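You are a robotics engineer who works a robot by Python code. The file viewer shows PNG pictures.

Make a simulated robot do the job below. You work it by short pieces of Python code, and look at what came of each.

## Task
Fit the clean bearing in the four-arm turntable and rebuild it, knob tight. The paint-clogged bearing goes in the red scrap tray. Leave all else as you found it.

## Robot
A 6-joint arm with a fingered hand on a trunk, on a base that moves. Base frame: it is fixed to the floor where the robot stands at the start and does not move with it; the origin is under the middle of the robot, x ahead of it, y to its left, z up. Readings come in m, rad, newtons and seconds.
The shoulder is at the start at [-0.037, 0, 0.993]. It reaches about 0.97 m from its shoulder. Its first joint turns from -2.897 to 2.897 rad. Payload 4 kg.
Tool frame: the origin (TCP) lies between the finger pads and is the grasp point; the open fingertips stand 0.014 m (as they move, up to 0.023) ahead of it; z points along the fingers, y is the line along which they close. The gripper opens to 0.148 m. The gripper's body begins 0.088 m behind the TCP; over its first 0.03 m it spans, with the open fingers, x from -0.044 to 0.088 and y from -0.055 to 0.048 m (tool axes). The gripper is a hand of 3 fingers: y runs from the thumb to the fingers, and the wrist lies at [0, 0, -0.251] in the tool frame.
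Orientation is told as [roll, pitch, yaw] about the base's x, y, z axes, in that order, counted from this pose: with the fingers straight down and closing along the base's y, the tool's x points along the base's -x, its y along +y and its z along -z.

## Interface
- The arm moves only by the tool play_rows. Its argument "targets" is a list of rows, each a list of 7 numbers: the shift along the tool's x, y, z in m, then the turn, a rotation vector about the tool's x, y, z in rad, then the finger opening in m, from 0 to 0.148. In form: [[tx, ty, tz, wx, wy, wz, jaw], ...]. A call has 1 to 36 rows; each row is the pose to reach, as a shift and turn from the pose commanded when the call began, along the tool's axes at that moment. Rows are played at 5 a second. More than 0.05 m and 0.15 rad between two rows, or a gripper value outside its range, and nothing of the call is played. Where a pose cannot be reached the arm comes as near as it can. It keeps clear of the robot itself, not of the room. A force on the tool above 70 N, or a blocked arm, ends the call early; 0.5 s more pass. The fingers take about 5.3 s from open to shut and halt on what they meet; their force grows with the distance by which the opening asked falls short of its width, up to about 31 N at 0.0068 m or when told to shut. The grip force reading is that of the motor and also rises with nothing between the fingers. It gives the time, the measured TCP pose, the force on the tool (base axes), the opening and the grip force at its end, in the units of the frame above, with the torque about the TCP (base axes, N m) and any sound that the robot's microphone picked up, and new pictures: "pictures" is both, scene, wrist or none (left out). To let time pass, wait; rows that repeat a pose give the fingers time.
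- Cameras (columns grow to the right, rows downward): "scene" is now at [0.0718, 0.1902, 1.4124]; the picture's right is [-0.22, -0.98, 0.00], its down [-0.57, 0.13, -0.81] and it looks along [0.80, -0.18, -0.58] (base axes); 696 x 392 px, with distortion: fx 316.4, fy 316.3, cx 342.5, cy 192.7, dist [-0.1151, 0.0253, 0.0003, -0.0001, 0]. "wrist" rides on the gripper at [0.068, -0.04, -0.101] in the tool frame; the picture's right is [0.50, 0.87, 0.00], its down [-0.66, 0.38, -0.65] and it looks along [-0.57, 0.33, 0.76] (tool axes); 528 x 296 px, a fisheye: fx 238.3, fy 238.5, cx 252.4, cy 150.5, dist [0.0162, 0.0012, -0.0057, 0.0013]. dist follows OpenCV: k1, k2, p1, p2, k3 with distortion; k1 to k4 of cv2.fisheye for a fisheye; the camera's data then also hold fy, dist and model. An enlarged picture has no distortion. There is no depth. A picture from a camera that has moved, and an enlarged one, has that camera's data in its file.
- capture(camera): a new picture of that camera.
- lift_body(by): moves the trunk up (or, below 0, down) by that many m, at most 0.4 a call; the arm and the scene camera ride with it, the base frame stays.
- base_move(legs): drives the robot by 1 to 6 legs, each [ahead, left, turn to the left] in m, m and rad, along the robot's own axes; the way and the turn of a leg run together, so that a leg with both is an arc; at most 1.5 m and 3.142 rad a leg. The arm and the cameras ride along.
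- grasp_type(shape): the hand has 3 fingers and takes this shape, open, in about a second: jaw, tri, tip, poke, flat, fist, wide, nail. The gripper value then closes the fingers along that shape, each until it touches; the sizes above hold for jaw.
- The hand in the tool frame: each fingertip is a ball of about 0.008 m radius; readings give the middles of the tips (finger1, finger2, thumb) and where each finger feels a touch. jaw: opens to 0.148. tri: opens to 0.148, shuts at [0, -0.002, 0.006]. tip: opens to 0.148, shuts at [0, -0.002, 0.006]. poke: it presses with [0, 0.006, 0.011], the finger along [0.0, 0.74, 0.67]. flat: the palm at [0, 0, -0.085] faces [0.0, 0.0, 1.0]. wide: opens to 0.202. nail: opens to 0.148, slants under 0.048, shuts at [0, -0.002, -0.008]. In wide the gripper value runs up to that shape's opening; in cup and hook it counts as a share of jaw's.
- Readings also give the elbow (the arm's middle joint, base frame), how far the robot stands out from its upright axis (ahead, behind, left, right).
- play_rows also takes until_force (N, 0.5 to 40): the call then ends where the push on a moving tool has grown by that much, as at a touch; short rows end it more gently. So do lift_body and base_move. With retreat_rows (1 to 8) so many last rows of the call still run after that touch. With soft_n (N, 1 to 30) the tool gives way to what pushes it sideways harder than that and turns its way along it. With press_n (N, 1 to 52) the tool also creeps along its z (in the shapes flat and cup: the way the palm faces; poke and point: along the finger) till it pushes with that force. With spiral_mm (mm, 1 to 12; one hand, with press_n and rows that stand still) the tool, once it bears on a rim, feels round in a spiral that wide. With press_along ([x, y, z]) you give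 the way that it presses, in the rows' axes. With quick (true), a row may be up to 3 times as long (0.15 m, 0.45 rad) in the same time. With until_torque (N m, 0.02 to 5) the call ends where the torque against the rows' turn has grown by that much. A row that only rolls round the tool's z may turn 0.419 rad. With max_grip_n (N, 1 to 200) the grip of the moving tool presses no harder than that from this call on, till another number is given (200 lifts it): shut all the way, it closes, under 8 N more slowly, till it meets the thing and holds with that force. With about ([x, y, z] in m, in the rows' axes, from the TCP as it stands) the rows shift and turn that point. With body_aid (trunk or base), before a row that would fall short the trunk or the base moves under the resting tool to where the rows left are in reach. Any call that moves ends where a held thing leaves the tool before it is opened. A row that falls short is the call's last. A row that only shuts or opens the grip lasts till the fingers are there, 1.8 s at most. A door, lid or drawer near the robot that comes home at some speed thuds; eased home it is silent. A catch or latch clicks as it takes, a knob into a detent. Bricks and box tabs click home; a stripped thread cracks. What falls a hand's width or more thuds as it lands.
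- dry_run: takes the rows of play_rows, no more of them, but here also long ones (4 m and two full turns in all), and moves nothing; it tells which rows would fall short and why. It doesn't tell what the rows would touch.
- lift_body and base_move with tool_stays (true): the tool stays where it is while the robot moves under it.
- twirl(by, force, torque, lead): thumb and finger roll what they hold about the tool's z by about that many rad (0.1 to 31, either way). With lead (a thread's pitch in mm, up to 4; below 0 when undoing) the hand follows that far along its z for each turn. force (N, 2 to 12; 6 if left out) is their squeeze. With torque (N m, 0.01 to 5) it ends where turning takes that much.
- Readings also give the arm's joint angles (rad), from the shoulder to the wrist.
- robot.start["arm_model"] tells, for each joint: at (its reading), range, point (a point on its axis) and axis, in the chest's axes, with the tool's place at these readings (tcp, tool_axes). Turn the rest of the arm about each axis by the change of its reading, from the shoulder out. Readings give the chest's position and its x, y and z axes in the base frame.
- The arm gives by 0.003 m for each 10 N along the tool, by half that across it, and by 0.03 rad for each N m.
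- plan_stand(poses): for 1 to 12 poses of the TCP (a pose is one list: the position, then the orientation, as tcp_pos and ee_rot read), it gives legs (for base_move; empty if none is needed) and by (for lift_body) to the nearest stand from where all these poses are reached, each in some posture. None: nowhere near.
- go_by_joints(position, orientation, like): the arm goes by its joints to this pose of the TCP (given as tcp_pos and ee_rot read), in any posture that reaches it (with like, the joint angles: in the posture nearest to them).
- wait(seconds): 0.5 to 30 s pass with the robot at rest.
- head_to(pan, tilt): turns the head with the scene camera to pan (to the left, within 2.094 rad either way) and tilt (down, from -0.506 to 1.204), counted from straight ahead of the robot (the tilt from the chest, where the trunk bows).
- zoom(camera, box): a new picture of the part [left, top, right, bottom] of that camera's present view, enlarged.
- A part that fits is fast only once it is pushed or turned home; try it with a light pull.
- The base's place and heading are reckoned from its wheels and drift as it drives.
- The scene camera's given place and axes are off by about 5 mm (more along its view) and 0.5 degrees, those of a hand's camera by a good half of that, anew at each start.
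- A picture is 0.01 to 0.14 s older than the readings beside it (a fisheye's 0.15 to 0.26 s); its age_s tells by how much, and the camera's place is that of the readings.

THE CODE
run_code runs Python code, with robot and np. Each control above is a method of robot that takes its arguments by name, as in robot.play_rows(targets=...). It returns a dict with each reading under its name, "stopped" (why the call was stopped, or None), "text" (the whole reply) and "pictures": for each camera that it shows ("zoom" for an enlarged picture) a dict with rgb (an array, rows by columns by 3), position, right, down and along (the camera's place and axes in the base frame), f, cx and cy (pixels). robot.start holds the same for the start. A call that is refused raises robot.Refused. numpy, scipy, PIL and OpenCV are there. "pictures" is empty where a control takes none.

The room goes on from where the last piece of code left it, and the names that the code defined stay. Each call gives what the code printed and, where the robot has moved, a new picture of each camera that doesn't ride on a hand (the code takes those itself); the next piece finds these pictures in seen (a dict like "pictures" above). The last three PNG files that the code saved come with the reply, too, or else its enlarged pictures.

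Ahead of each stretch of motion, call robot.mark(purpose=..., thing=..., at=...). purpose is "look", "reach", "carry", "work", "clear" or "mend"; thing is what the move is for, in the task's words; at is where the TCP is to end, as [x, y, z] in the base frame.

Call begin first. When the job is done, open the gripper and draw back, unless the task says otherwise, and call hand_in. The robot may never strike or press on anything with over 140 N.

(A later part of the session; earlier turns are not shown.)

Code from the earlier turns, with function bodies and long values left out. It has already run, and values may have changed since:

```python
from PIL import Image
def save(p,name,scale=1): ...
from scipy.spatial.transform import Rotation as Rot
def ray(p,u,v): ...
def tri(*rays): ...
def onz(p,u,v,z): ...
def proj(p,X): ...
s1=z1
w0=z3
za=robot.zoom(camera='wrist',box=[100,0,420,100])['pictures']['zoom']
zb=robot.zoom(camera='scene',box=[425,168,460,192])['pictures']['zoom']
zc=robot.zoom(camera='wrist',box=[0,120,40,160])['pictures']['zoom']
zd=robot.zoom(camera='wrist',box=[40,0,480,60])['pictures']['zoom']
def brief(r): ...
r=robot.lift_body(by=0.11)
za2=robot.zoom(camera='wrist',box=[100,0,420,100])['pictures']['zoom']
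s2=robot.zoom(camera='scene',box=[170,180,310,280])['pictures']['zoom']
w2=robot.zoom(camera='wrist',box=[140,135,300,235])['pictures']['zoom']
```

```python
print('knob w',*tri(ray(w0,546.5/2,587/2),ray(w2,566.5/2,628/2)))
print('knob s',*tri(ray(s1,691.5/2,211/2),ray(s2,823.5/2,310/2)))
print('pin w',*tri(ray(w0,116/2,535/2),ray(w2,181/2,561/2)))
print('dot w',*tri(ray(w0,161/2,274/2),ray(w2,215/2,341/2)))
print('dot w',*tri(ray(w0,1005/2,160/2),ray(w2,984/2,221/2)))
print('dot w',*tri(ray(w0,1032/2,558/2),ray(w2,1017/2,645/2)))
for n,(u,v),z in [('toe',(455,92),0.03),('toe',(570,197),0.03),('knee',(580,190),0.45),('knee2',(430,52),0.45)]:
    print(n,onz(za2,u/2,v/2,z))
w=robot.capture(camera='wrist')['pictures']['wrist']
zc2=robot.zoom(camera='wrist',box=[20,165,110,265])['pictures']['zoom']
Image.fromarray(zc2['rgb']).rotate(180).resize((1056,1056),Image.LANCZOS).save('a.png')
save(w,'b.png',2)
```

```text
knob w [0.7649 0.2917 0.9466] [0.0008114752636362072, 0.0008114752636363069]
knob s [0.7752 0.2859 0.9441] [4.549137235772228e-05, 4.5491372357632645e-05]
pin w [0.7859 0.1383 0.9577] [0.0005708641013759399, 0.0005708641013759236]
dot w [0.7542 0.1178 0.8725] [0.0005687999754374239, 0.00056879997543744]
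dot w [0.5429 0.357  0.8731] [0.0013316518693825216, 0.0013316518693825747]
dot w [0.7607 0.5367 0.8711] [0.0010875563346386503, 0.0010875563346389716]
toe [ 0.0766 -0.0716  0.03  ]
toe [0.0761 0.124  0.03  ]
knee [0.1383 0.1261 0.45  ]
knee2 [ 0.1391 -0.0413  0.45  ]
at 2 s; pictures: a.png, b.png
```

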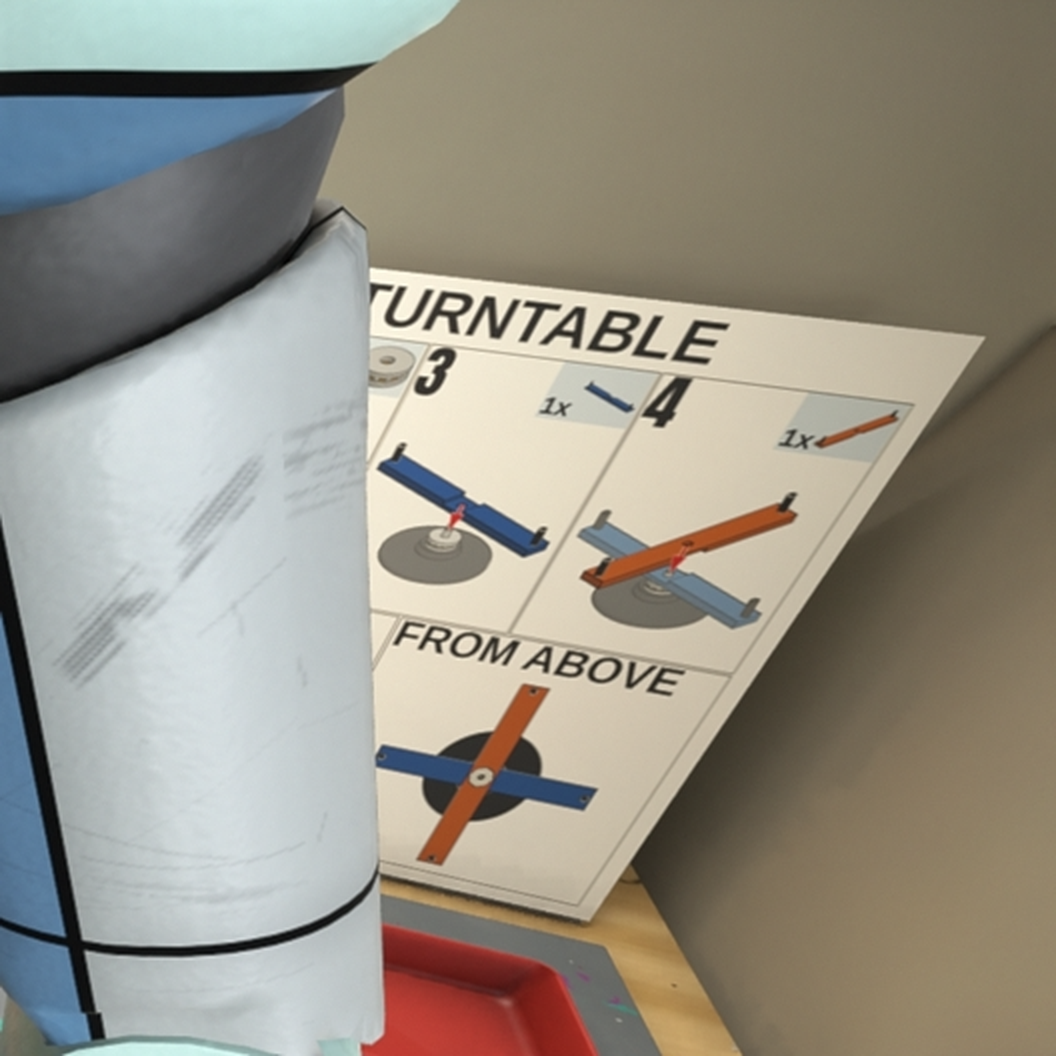

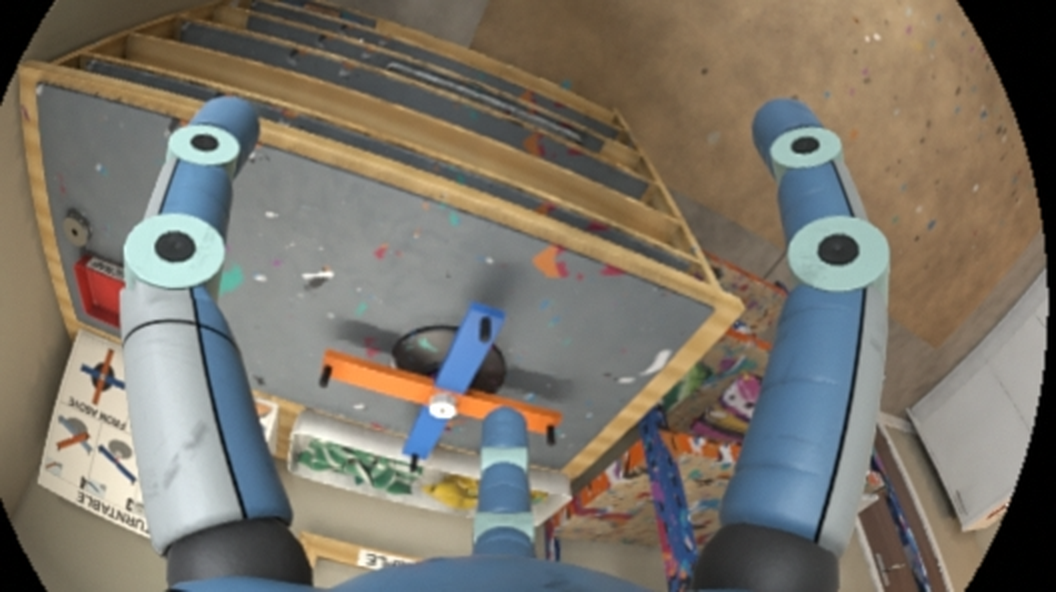

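```python
BA=0.115
def B(f,l,z=None):
    v=[f*np.cos(BA)-l*np.sin(BA),f*np.sin(BA)+l*np.cos(BA)]
    return np.array(v+([z] if z is not None else []))
def toB(p): return np.array([p[0]*np.cos(BA)+p[1]*np.sin(BA),-p[0]*np.sin(BA)+p[1]*np.cos(BA)]+list(p[2:]))
th=0.34
V=np.array([[np.sin(th),-(1-np.cos(th))],[1-np.cos(th),np.sin(th)]])/th
leg=np.linalg.solve(V,B(0.28,-0.075)-np.array([0,0.004]))
print(leg)
robot.mark(purpose='reach',thing='turntable knob',at=[0.58,0.22,1.21])
r=robot.base_move(legs=[[float(leg[0]),float(leg[1]),th]]);print(r['text'])
w=robot.capture(camera='wrist')['pictures']['wrist'];save(w,'a.png',2)
```

```text
[ 0.2761 -0.0947]
time_s: 4.2
tcp_pos: [0.5783, 0.2162, 1.2074]
ee_rot: [0.0, -0.001, 0.34]
contact_force: [-0.8, -1.0, -0.2]
ft_torque: [-0.03, 0.03, 0.02]
width: 0.1481
gripper_force: 0.0
shape: jaw
fingertips: [[0.0711, 0.0423, 0.007], [-0.0711, 0.0404, 0.0057], [0.0002, -0.0823, 0.0058]]
joint angles: [-0.424, -0.049, 0.0, 1.621, -0.063, 1.428, -1.141]
elbow: [0.3264, -0.0256, 1.4726]
trunk travel left (down, up): [-0.253, 0.064]
robot x, y, heading: [0.289, -0.0446, 0.341]
stands out: [0.445, 0.291, 0.352, 0.26]
chest position: [0.2312, -0.0677, 1.1061]
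chest axes: [[0.9318, 0.3293, -0.1525], [-0.3332, 0.9429, 0.0001], [0.1438, 0.0507, 0.9883]]
head pan, tilt: [-0.222, 0.618]
at 4 s; pictures: scene, a.png
```

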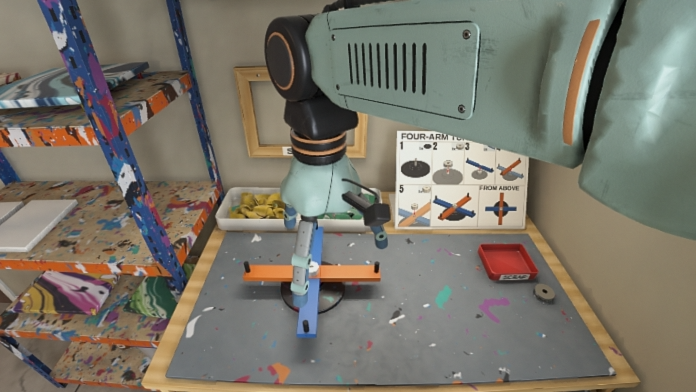

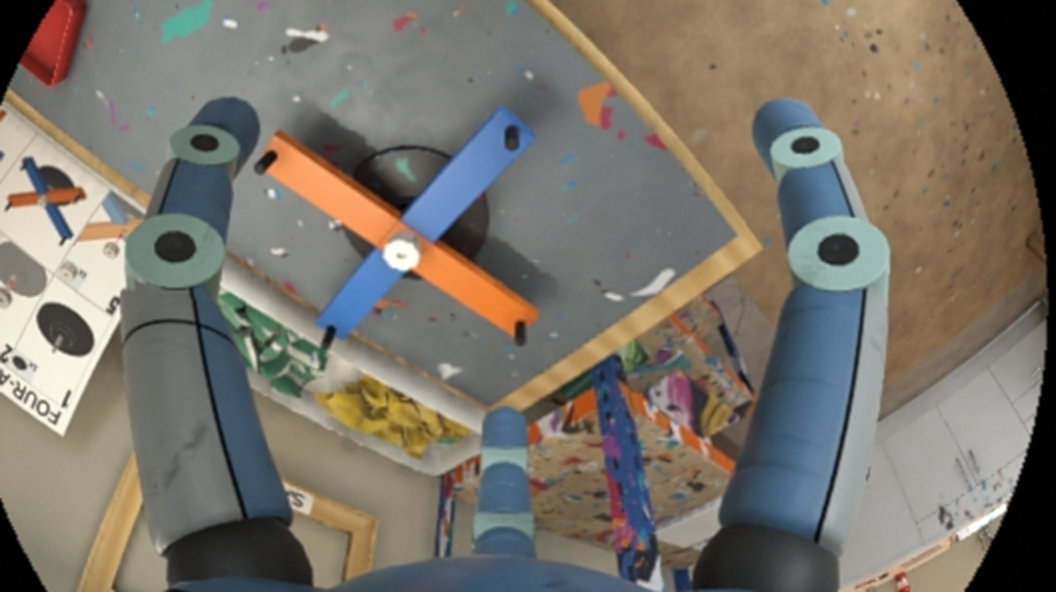

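```python
def Z(cam,box): return robot.zoom(camera=cam,box=[int(round(b)) for b in box])['pictures']['zoom']
def cap(cam): return robot.capture(camera=cam)['pictures'][cam]
zc=Z('scene',[390,128,535,232]);save(zc,'a.png',2)
w3=Z('wrist',[120,40,280,190]);save(w3,'b.png',2)
w3k=Z('wrist',[175,97,230,152]);save(w3k,'c.png',2)
s3=Z('scene',[230,220,400,345]); s3r=Z('scene',[400,225,600,345]); s3f=cap('scene'); w3f=cap('wrist')
r3=r
for z in (w3,w3k,s3): print({k:v for k,v in z.items() if k!='rgb'})
```

```text
{'position': array([0.5267, 0.1557, 1.3095]), 'right': array([-0.7593,  0.6508, -0.0003]), 'down': array([0.4924, 0.5748, 0.6535]), 'along': array([ 0.4255,  0.496 , -0.757 ]), 'f': 664.1, 'cx': 444.9, 'cy': 387.7, 'age_s': 0.203}
{'position': array([0.5267, 0.1557, 1.3095]), 'right': array([-0.7593,  0.6508, -0.0003]), 'down': array([0.4924, 0.5748, 0.6535]), 'along': array([ 0.4255,  0.496 , -0.757 ]), 'f': 1969.7, 'cx': 693.6, 'cy': 489.8, 'age_s': 0.203}
{'position': array([0.2826, 0.1527, 1.521 ]), 'right': array([ 0.1186, -0.9929,  0.    ]), 'down': array([-0.5758, -0.0688, -0.8147]), 'along': array([ 0.809 ,  0.0966, -0.5799]), 'f': 937.8, 'cx': 433.8, 'cy': -81.2, 'age_s': 0.03}
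at 4 s; pictures: a.png, b.png, c.png
```

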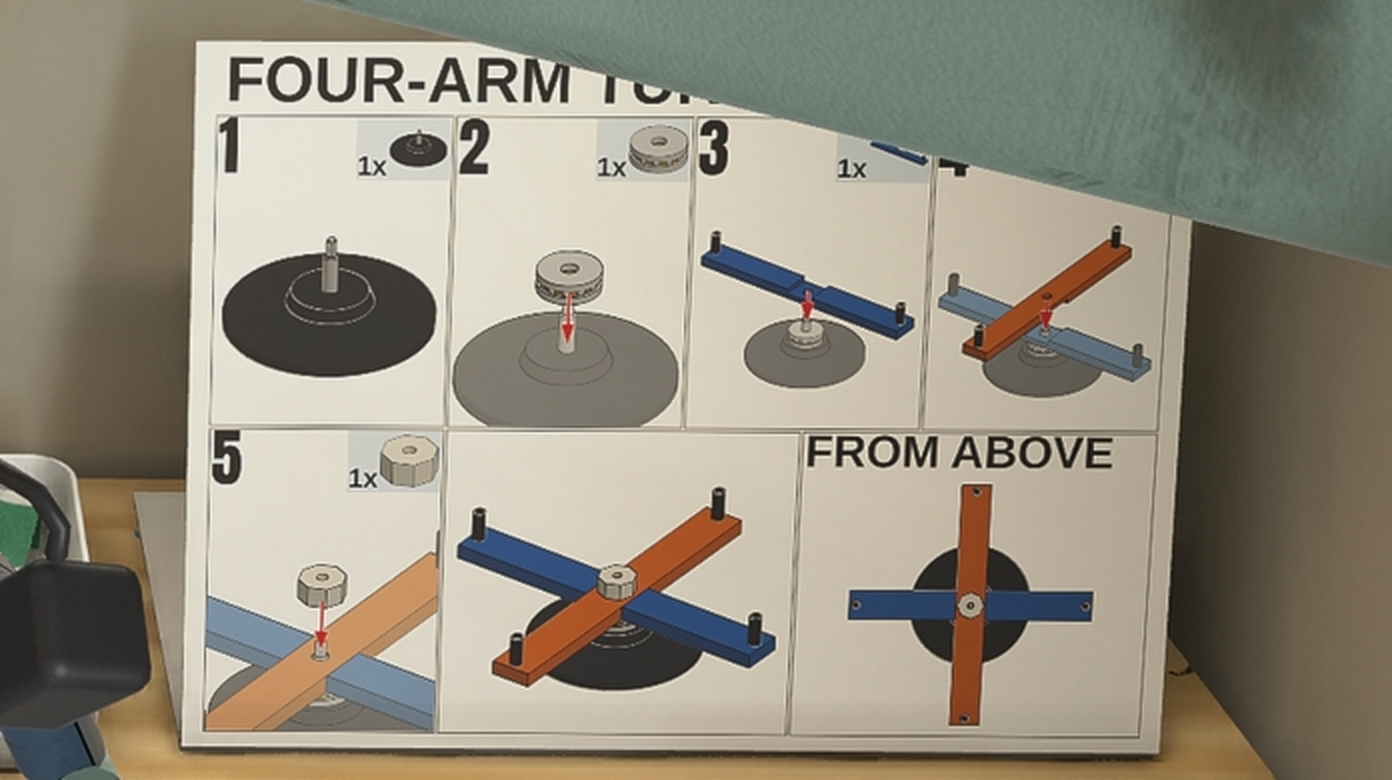

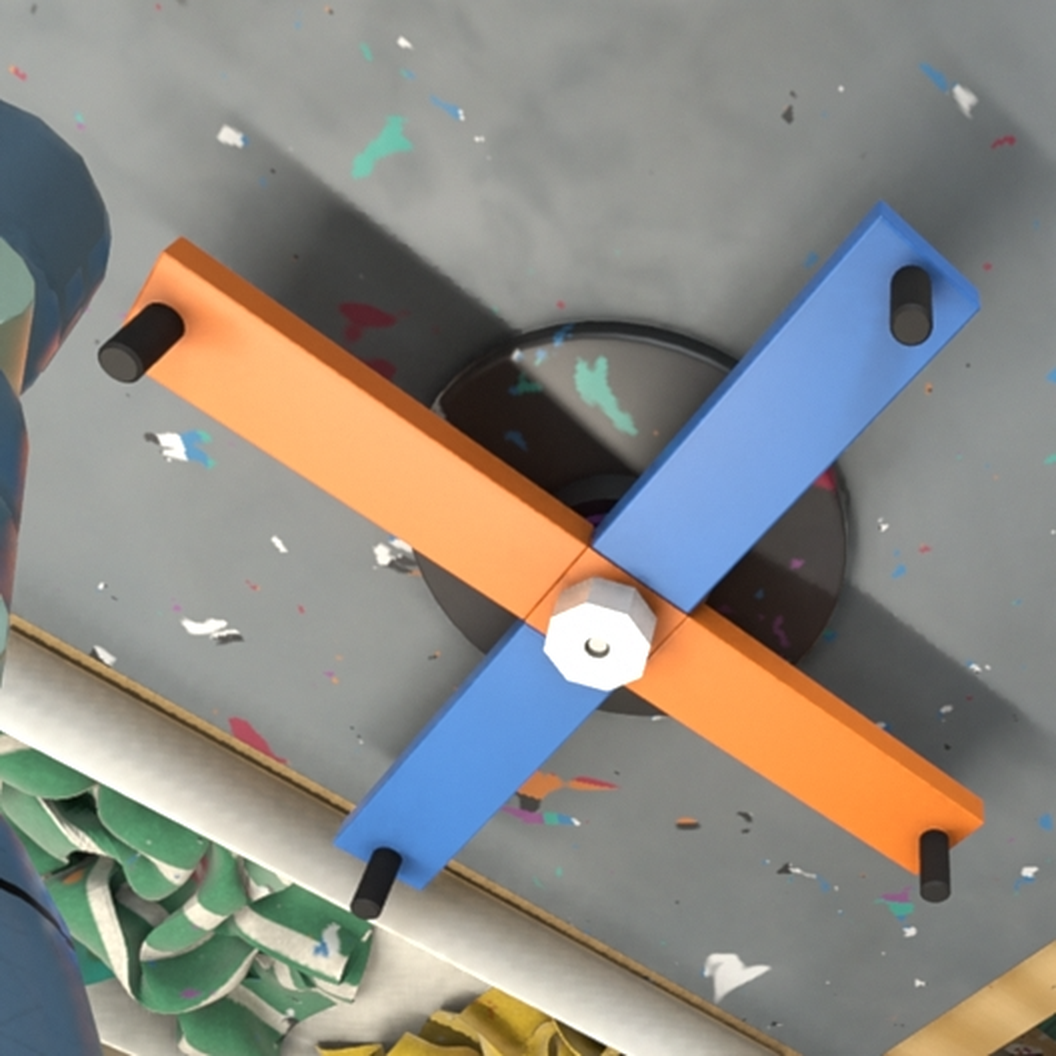

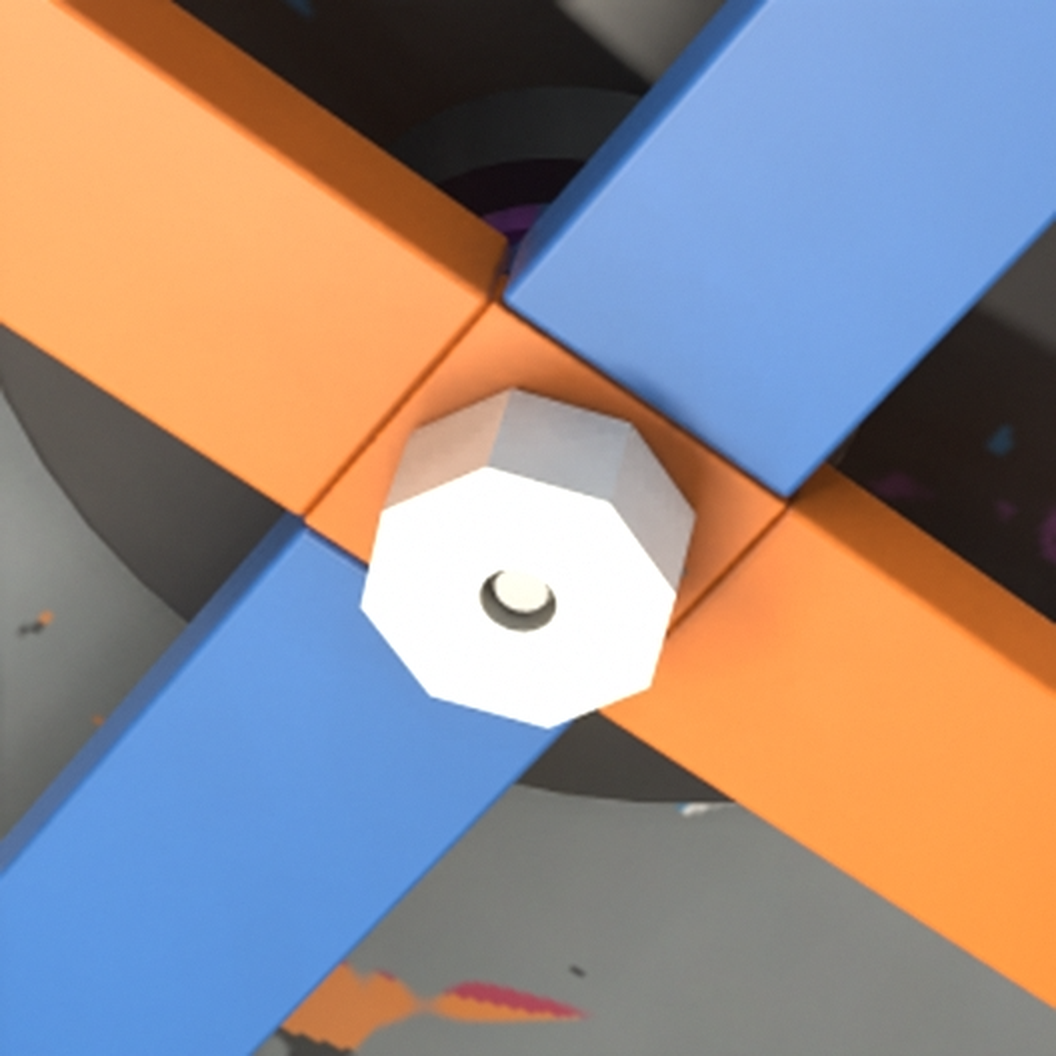

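```python
save(Z('scene',[398,140,466,188]),'a.png',2)
save(Z('scene',[396,185,440,228]),'b.png',2)
save(s3,'c.png',2)
print('knob',*tri(ray(w0,546.5/2,587/2),ray(w2,566.5/2,628/2),ray(w3k,518/2,599/2)))
print('pin',*tri(ray(w0,116/2,535/2),ray(w2,181/2,561/2),ray(w3,118/2,361/2)))
print('dot',*tri(ray(w0,161/2,274/2),ray(w2,215/2,341/2),ray(w3,230/2,136/2)))
print('dot',*tri(ray(w0,1032/2,558/2),ray(w2,1017/2,645/2),ray(w3,1029/2,873/2)))
zt=0.947
K=[onz(w3k,u/2,v/2,zt) for u,v in [(489,466),(609,499),(675,592),(651,687),(550,728),(432,697),(362,608),(382,511)]]
c=np.mean(K,0);print(c,onz(w3k,518/2,599/2,zt))
for k in K: print(np.linalg.norm(k-c),np.degrees(np.arctan2(*(k-c)[1::-1])))
for (u,v) in [(514,388),(630,423),(695,515)]:
    print([onz(w3k,u/2,v/2,z) for z in (0.931,0.929,0.927)])
print(K[:3])
for n,(u,v) in dict(b1=(880,212),b2=(978,306),b3=(420,888),b4=(333,845),o1=(166,251),o2=(983,823),c1=(594,547),c2=(690,613)).items():
    print(n,toB(onz(w3,u/2,v/2,0.928)))
```

```text
knob [0.7694 0.2916 0.9437] [0.0011330487293102454, 0.002538932742009907, 0.0034941517572535784]
pin [0.7868 0.1366 0.9576] [0.001202961195739076, 0.002343020394411726, 0.003542514777436154]
dot [0.7577 0.1163 0.8702] [0.0010178102375103673, 0.002265258381232879, 0.0032718411953436733]
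dot [0.7647 0.5384 0.8674] [0.0014556707666094888, 0.0027023072179619655, 0.0036935850215734888]
[0.7679 0.2871 0.947 ] [0.7678 0.2869 0.947 ]
0.017906127967117717 -128.34209011933223
0.01802831477936297 -171.70154375850504
0.017675693155567846 143.0726324863559
0.017995507972779955 97.2204977025558
0.017976959096219314 52.5283632415937
0.018011359763379416 7.997238508310272
0.017840859269026583 -37.17686946016956
0.01797322131995507 -82.48223031378244
[array([0.7568, 0.2732, 0.931 ]), array([0.758 , 0.2738, 0.929 ]), array([0.7592, 0.2744, 0.927 ])]
[array([0.7504, 0.2848, 0.931 ]), array([0.7516, 0.2855, 0.929 ]), array([0.7527, 0.2862, 0.927 ])]
[array([0.754 , 0.2981, 0.931 ]), array([0.7552, 0.2989, 0.929 ]), array([0.7564, 0.2996, 0.927 ])]
[array([0.7567, 0.2731, 0.947 ]), array([0.75  , 0.2845, 0.947 ]), array([0.7537, 0.2977, 0.947 ])]
b1 [0.633  0.1755 0.928 ]
b2 [0.6331 0.2142 0.928 ]
b3 [0.9582 0.2182 0.928 ]
b4 [0.9601 0.1805 0.928 ]
o1 [0.7782 0.0345 0.928 ]
o2 [0.776  0.3614 0.928 ]
c1 [0.7761 0.1785 0.928 ]
c2 [0.7754 0.2176 0.928 ]
at 4 s; pictures: a.png, b.png, c.png
```

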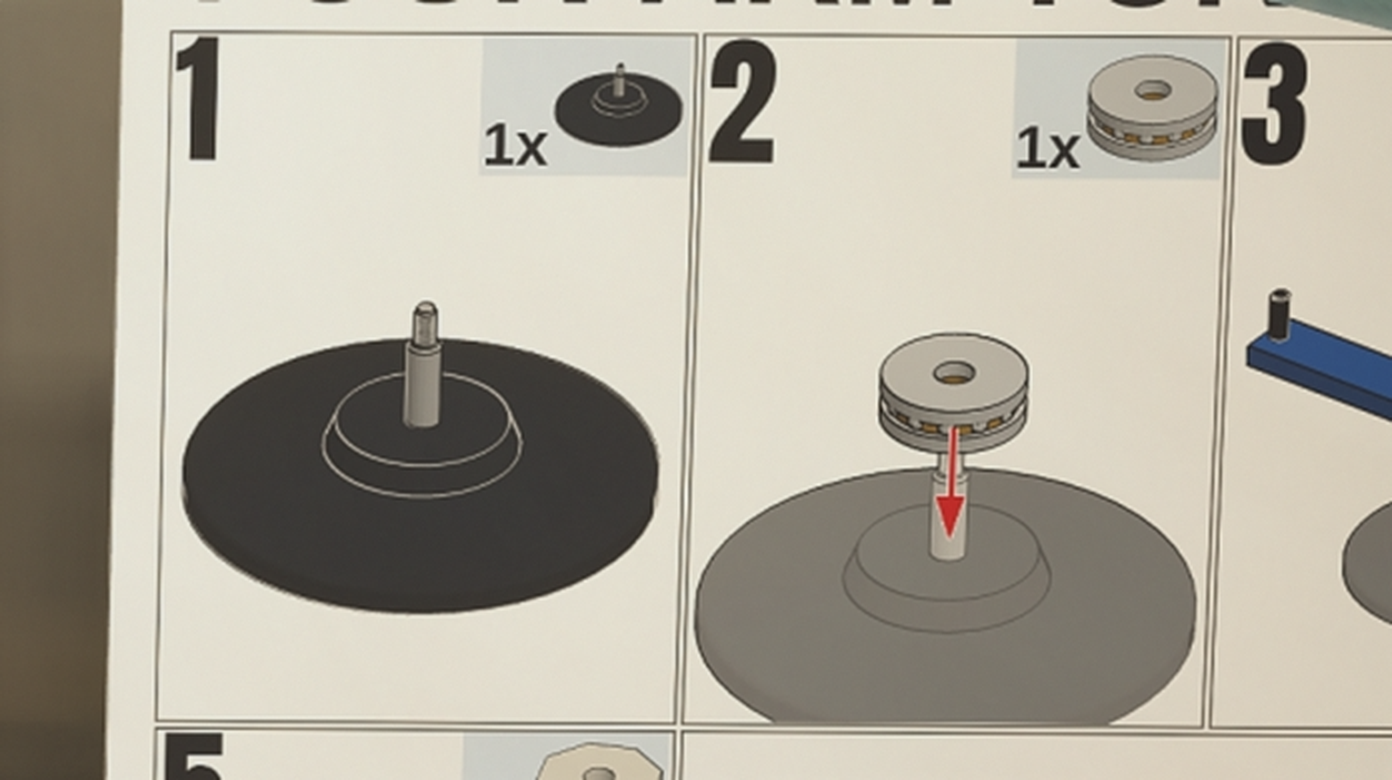

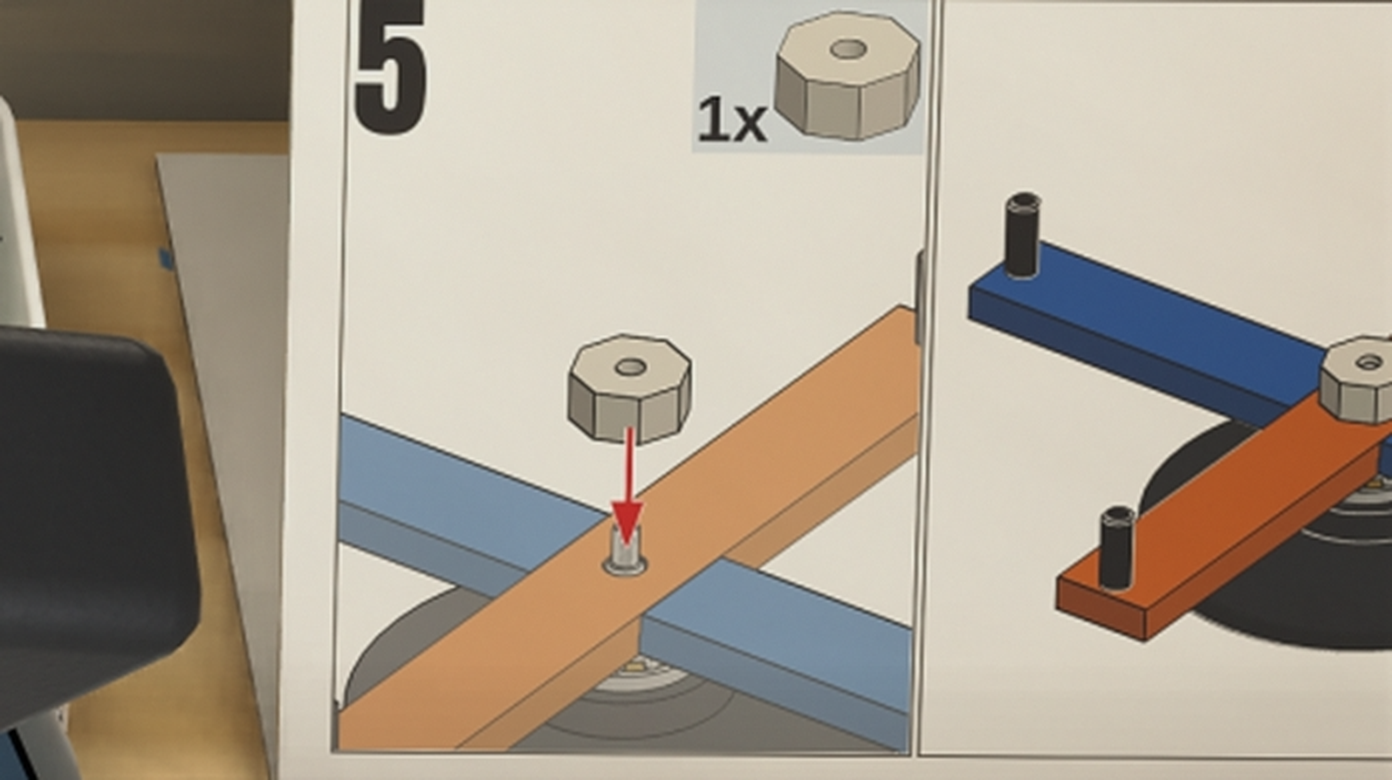

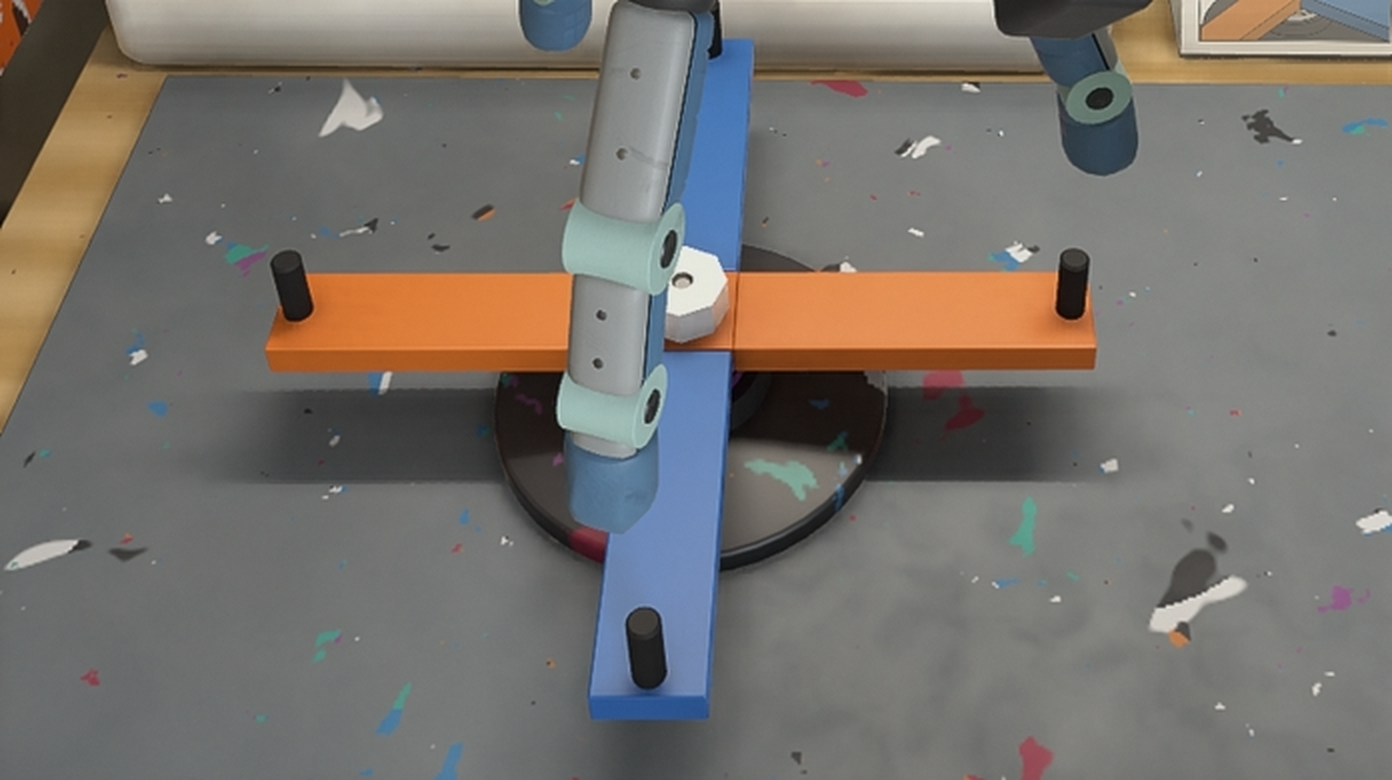

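```python
R0=np.diag([-1.,1,-1])
def Rof(e): return Rot.from_euler('xyz',e).as_matrix()@R0
def Ry(yaw): return Rof([0,0,yaw])
S={'r':r}
def pose(r=None):
    r=r or S['r']; return np.array(r['tcp_pos']),Rof(r['ee_rot'])
def rows_from(plist,start=None):
    p0,Ra=start or pose()
    return [[*map(float,Ra.T@(np.array(p)-p0)),*map(float,Rot.from_matrix(Ra.T@R).as_rotvec()),float(j)] for p,R,j in plist]
def seg(pa,Ra,pb,Rb,ja,jb,step=0.03,astep=0.13,n=None):
    pa=np.array(pa,float);pb=np.array(pb,float)
    rv=Rot.from_matrix(Rb@Ra.T).as_rotvec()
    n=n or max(1,int(np.ceil(max(np.linalg.norm(pb-pa)/step,np.linalg.norm(rv)/astep))))
    return [(pa+(pb-pa)*i/n,Rot.from_rotvec(rv*i/n).as_matrix()@Ra,ja+(jb-ja)*i/n) for i in range(1,n+1)]
def play(pl,start=None,**kw):
    r=robot.play_rows(targets=rows_from(pl,start),**kw);S['r']=r;brief(r);return r
def rel(rows,**kw):
    r=robot.play_rows(targets=[[float(x) for x in q] for q in rows],**kw);S['r']=r;return r
VIEWS=[dict(r=r3,w=Z('wrist',[110,0,400,290]),s=Z('scene',[220,215,480,361]))]
def snap():
    v=dict(r=S['r'],w=Z('wrist',[110,0,400,290]),s=Z('scene',[220,215,480,361]));VIEWS.append(v);return v
def zat(cam,X,half):
    f=cap(cam);u,v=proj(f,X)[0]
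    H,W=f['rgb'].shape[:2]
    hv=half*(0.56 if cam=='scene' else 1)
    return Z(cam,[max(0,u-half),max(0,v-hv),min(W,u+half),min(H,v+hv)])
KN=np.array([0.768,0.287,0.946])
p,R=pose()
path=seg(p,R,[0.768,0.287,1.03],Ry(-2.2),0.148,0.056,n=18)
print(robot.dry_run(targets=rows_from(path))['text'])
robot.mark(purpose='reach',thing='turntable knob',at=[0.768,0.287,0.953])
r=robot.grasp_type(shape='tip');S['r']=r;brief(r)
play(path[:9]);v=snap();v['k']=zat('wrist',KN,30)
play(path[9:]);v=snap();v['k']=zat('wrist',KN,45);v['sk']=zat('scene',KN,35)
save(VIEWS[1]['w'],'a.png',2);save(v['w'],'b.png',2);save(v['sk'],'c.png',2)
```

```text
every row is in reach
fingertips at the last pose, as now bent (base frame): [[0.842, 0.319, 1.024], [0.759, 0.205, 1.024], [0.701, 0.334, 1.024]]
{'stopped': None, 'time_s': 5.2, 'tcp_pos': [0.5782, 0.2162, 1.2076], 'ee_rot': [0.0, -0.001, 0.34], 'contact_force': [-0.8, -0.3, -0.5], 'ft_torque': [-0.01, -0.02, -0.01], 'width': 0.1481, 'gripper_force': 0.1, 'joint angles': [-0.424, -0.049, 0.0, 1.621, -0.063, 1.429, -1.141], 'fingertips': [[0.0711, 0.0423, 0.007], [-0.0711, 0.0404, 0.0057], [0.0002, -0.0823, 0.0058]]}
{'stopped': None, 'time_s': 7.5, 'tcp_pos': [0.6735, 0.2501, 1.119], 'ee_rot': [0.001, 0.001, -0.937], 'contact_force': [0.2, 0.0, -0.3], 'ft_torque': [0.04, 0.0, 0.0], 'width': 0.0987, 'gripper_force': 0.1, 'joint angles': [-0.328, 0.237, 0.0, 1.485, -0.051, 1.274, 0.044], 'fingertips': [[0.0504, 0.0292, 0.0054], [-0.051, 0.0296, 0.0057], [0.0001, -0.0585, 0.0062]]}
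{'stopped': None, 'time_s': 9.7, 'tcp_pos': [0.7671, 0.2887, 1.0293], 'ee_rot': [0.0, 0.004, -2.196], 'contact_force': [0.0, 0.1, 0.0], 'ft_torque': [0.03, 0.0, 0.02], 'width': 0.0462, 'gripper_force': 0.1, 'joint angles': [-0.272, 0.571, 0.0, 1.189, -0.042, 1.234, 1.248], 'fingertips': [[0.0194, 0.012, 0.0029], [-0.0201, 0.012, 0.0027], [-0.0007, -0.0275, 0.0045]]}
at 10 s; pictures: scene, a.png, b.png, c.png
```

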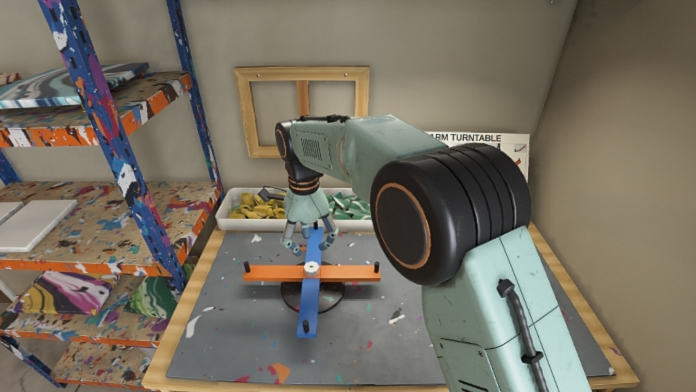

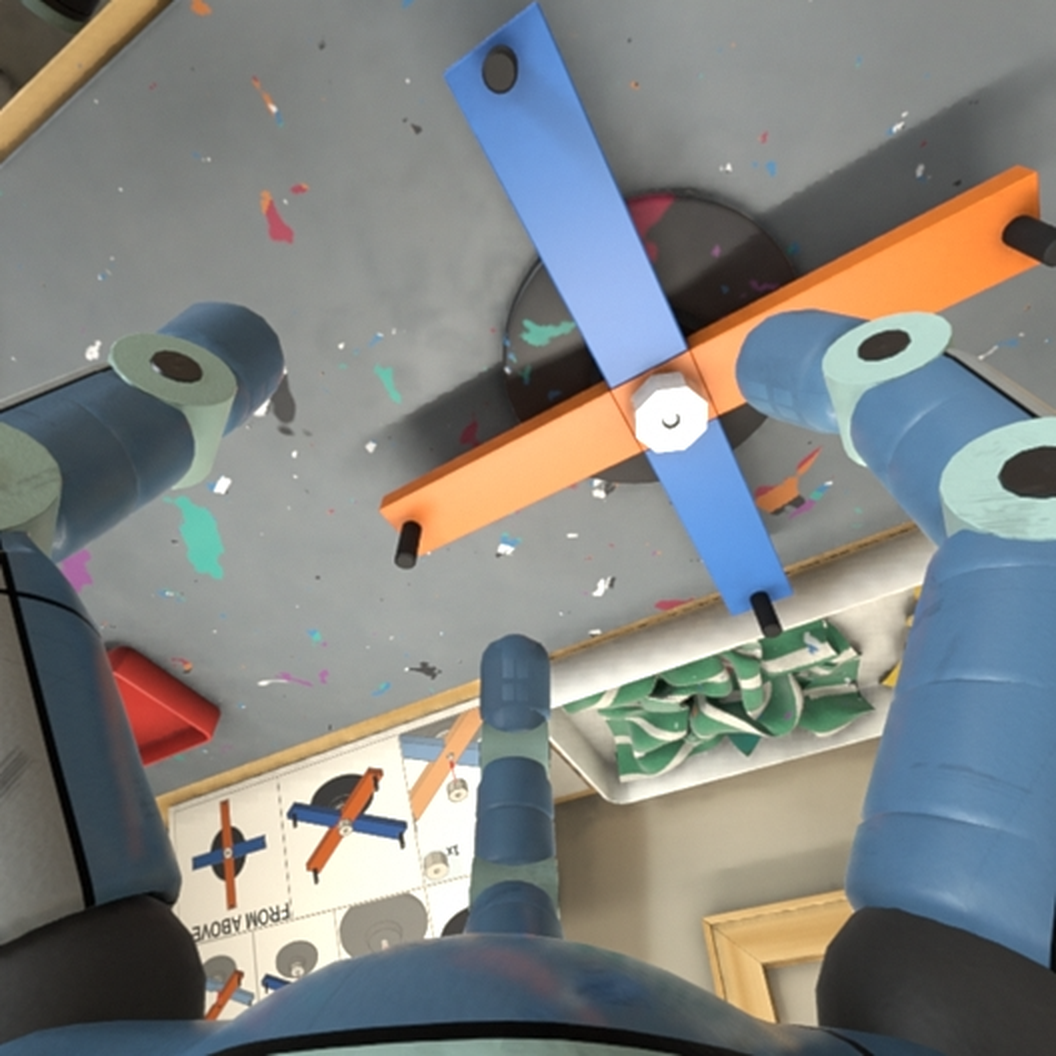

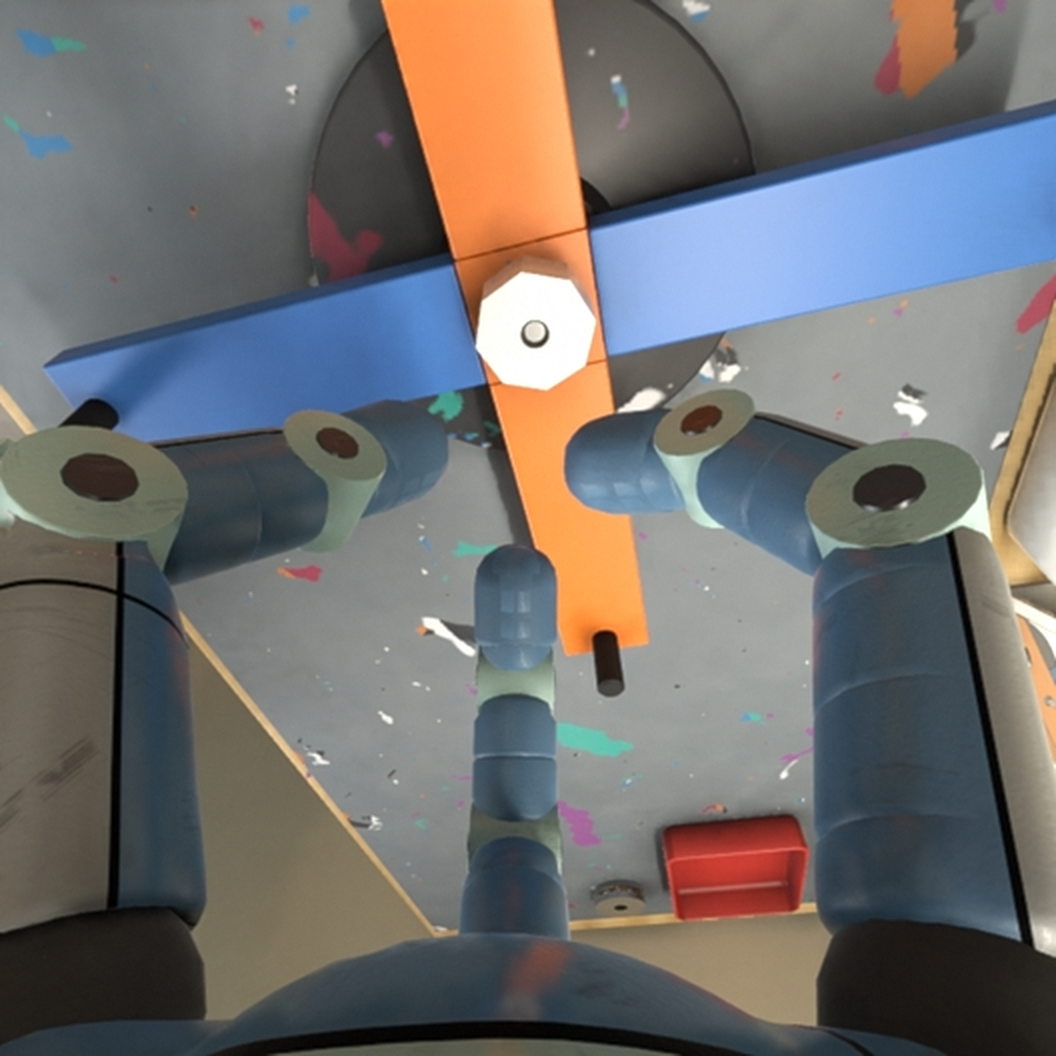

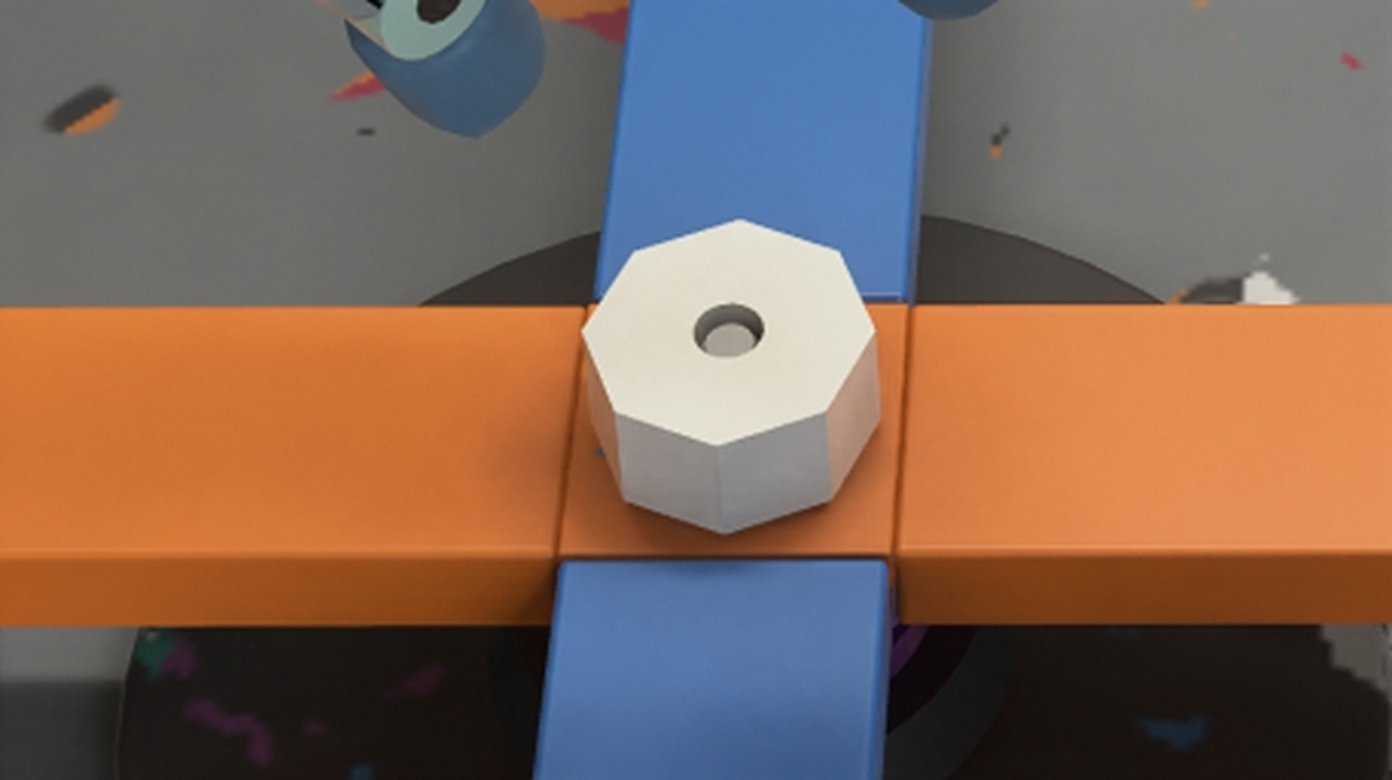

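```python
rr=robot.capture(camera='wrist');print(rr['text'],list(rr.keys()))
print(S['r']['text'])
from PIL import ImageDraw
def overlay(p,name,pts=(),circles=(),lines=(),scale=2):
    im=Image.fromarray(np.asarray(p['rgb']).astype(np.uint8));im=im.resize((im.width*scale,im.height*scale),Image.LANCZOS);d=ImageDraw.Draw(im)
    f=lambda X:[tuple((q+0.5)*scale-0.5) for q in proj(p,X)]
    for X in pts:
        u,v=f(X)[0];d.line([u-6,v,u+6,v],fill='red');d.line([u,v-6,u,v+6],fill='red')
    for c,rad in circles:
        a=np.linspace(0,2*np.pi,60);d.line(f(np.array(c)+rad*np.stack([np.cos(a),np.sin(a),0*a],1)),fill='lime')
    for L in lines: d.line(f(np.array(L)),fill='yellow')
    im.save(name)
def tips(r=None):
    r=r or S['r'];p,R=pose(r);return p+np.array(r['fingertips'])@R.T
p,R=pose()
zz=zat('wrist',p,80);overlay(zz,'a.png',pts=list(tips())+[p],circles=[(t,0.008) for t in tips()])
zz=zat('scene',p,50);overlay(zz,'b.png',pts=list(tips())+[p],circles=[(t,0.008) for t in tips()])
Image.fromarray(np.hstack([VIEWS[1]['k']['rgb'],VIEWS[2]['k']['rgb']])).save('c.png')
```

```text
taken ['stopped', 'text', 'taken', 'pictures']
time_s: 9.7
tcp_pos: [0.7671, 0.2887, 1.0293]
ee_rot: [0.0, 0.004, -2.196]
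contact_force: [0.0, 0.1, 0.0]
ft_torque: [0.03, 0.0, 0.02]
width: 0.0462
gripper_force: 0.1
shape: tip
fingertips: [[0.0194, 0.012, 0.0029], [-0.0201, 0.012, 0.0027], [-0.0007, -0.0275, 0.0045]]
joint angles: [-0.272, 0.571, 0.0, 1.189, -0.042, 1.234, 1.248]
elbow: [0.4899, 0.0923, 1.3555]
joints allow a turn about the tool's z of: [1.745, -4.189]
trunk travel left (down, up): [-0.253, 0.064]
robot x, y, heading: [0.2894, -0.0446, 0.341]
stands out: [0.632, 0.291, 0.352, 0.26]
chest position: [0.2311, -0.068, 1.1061]
chest axes: [[0.9318, 0.3295, -0.1519], [-0.3334, 0.9428, 0.0001], [0.1433, 0.0505, 0.9884]]
head pan, tilt: [-0.222, 0.618]
at 10 s; pictures: a.png, b.png, c.png
```

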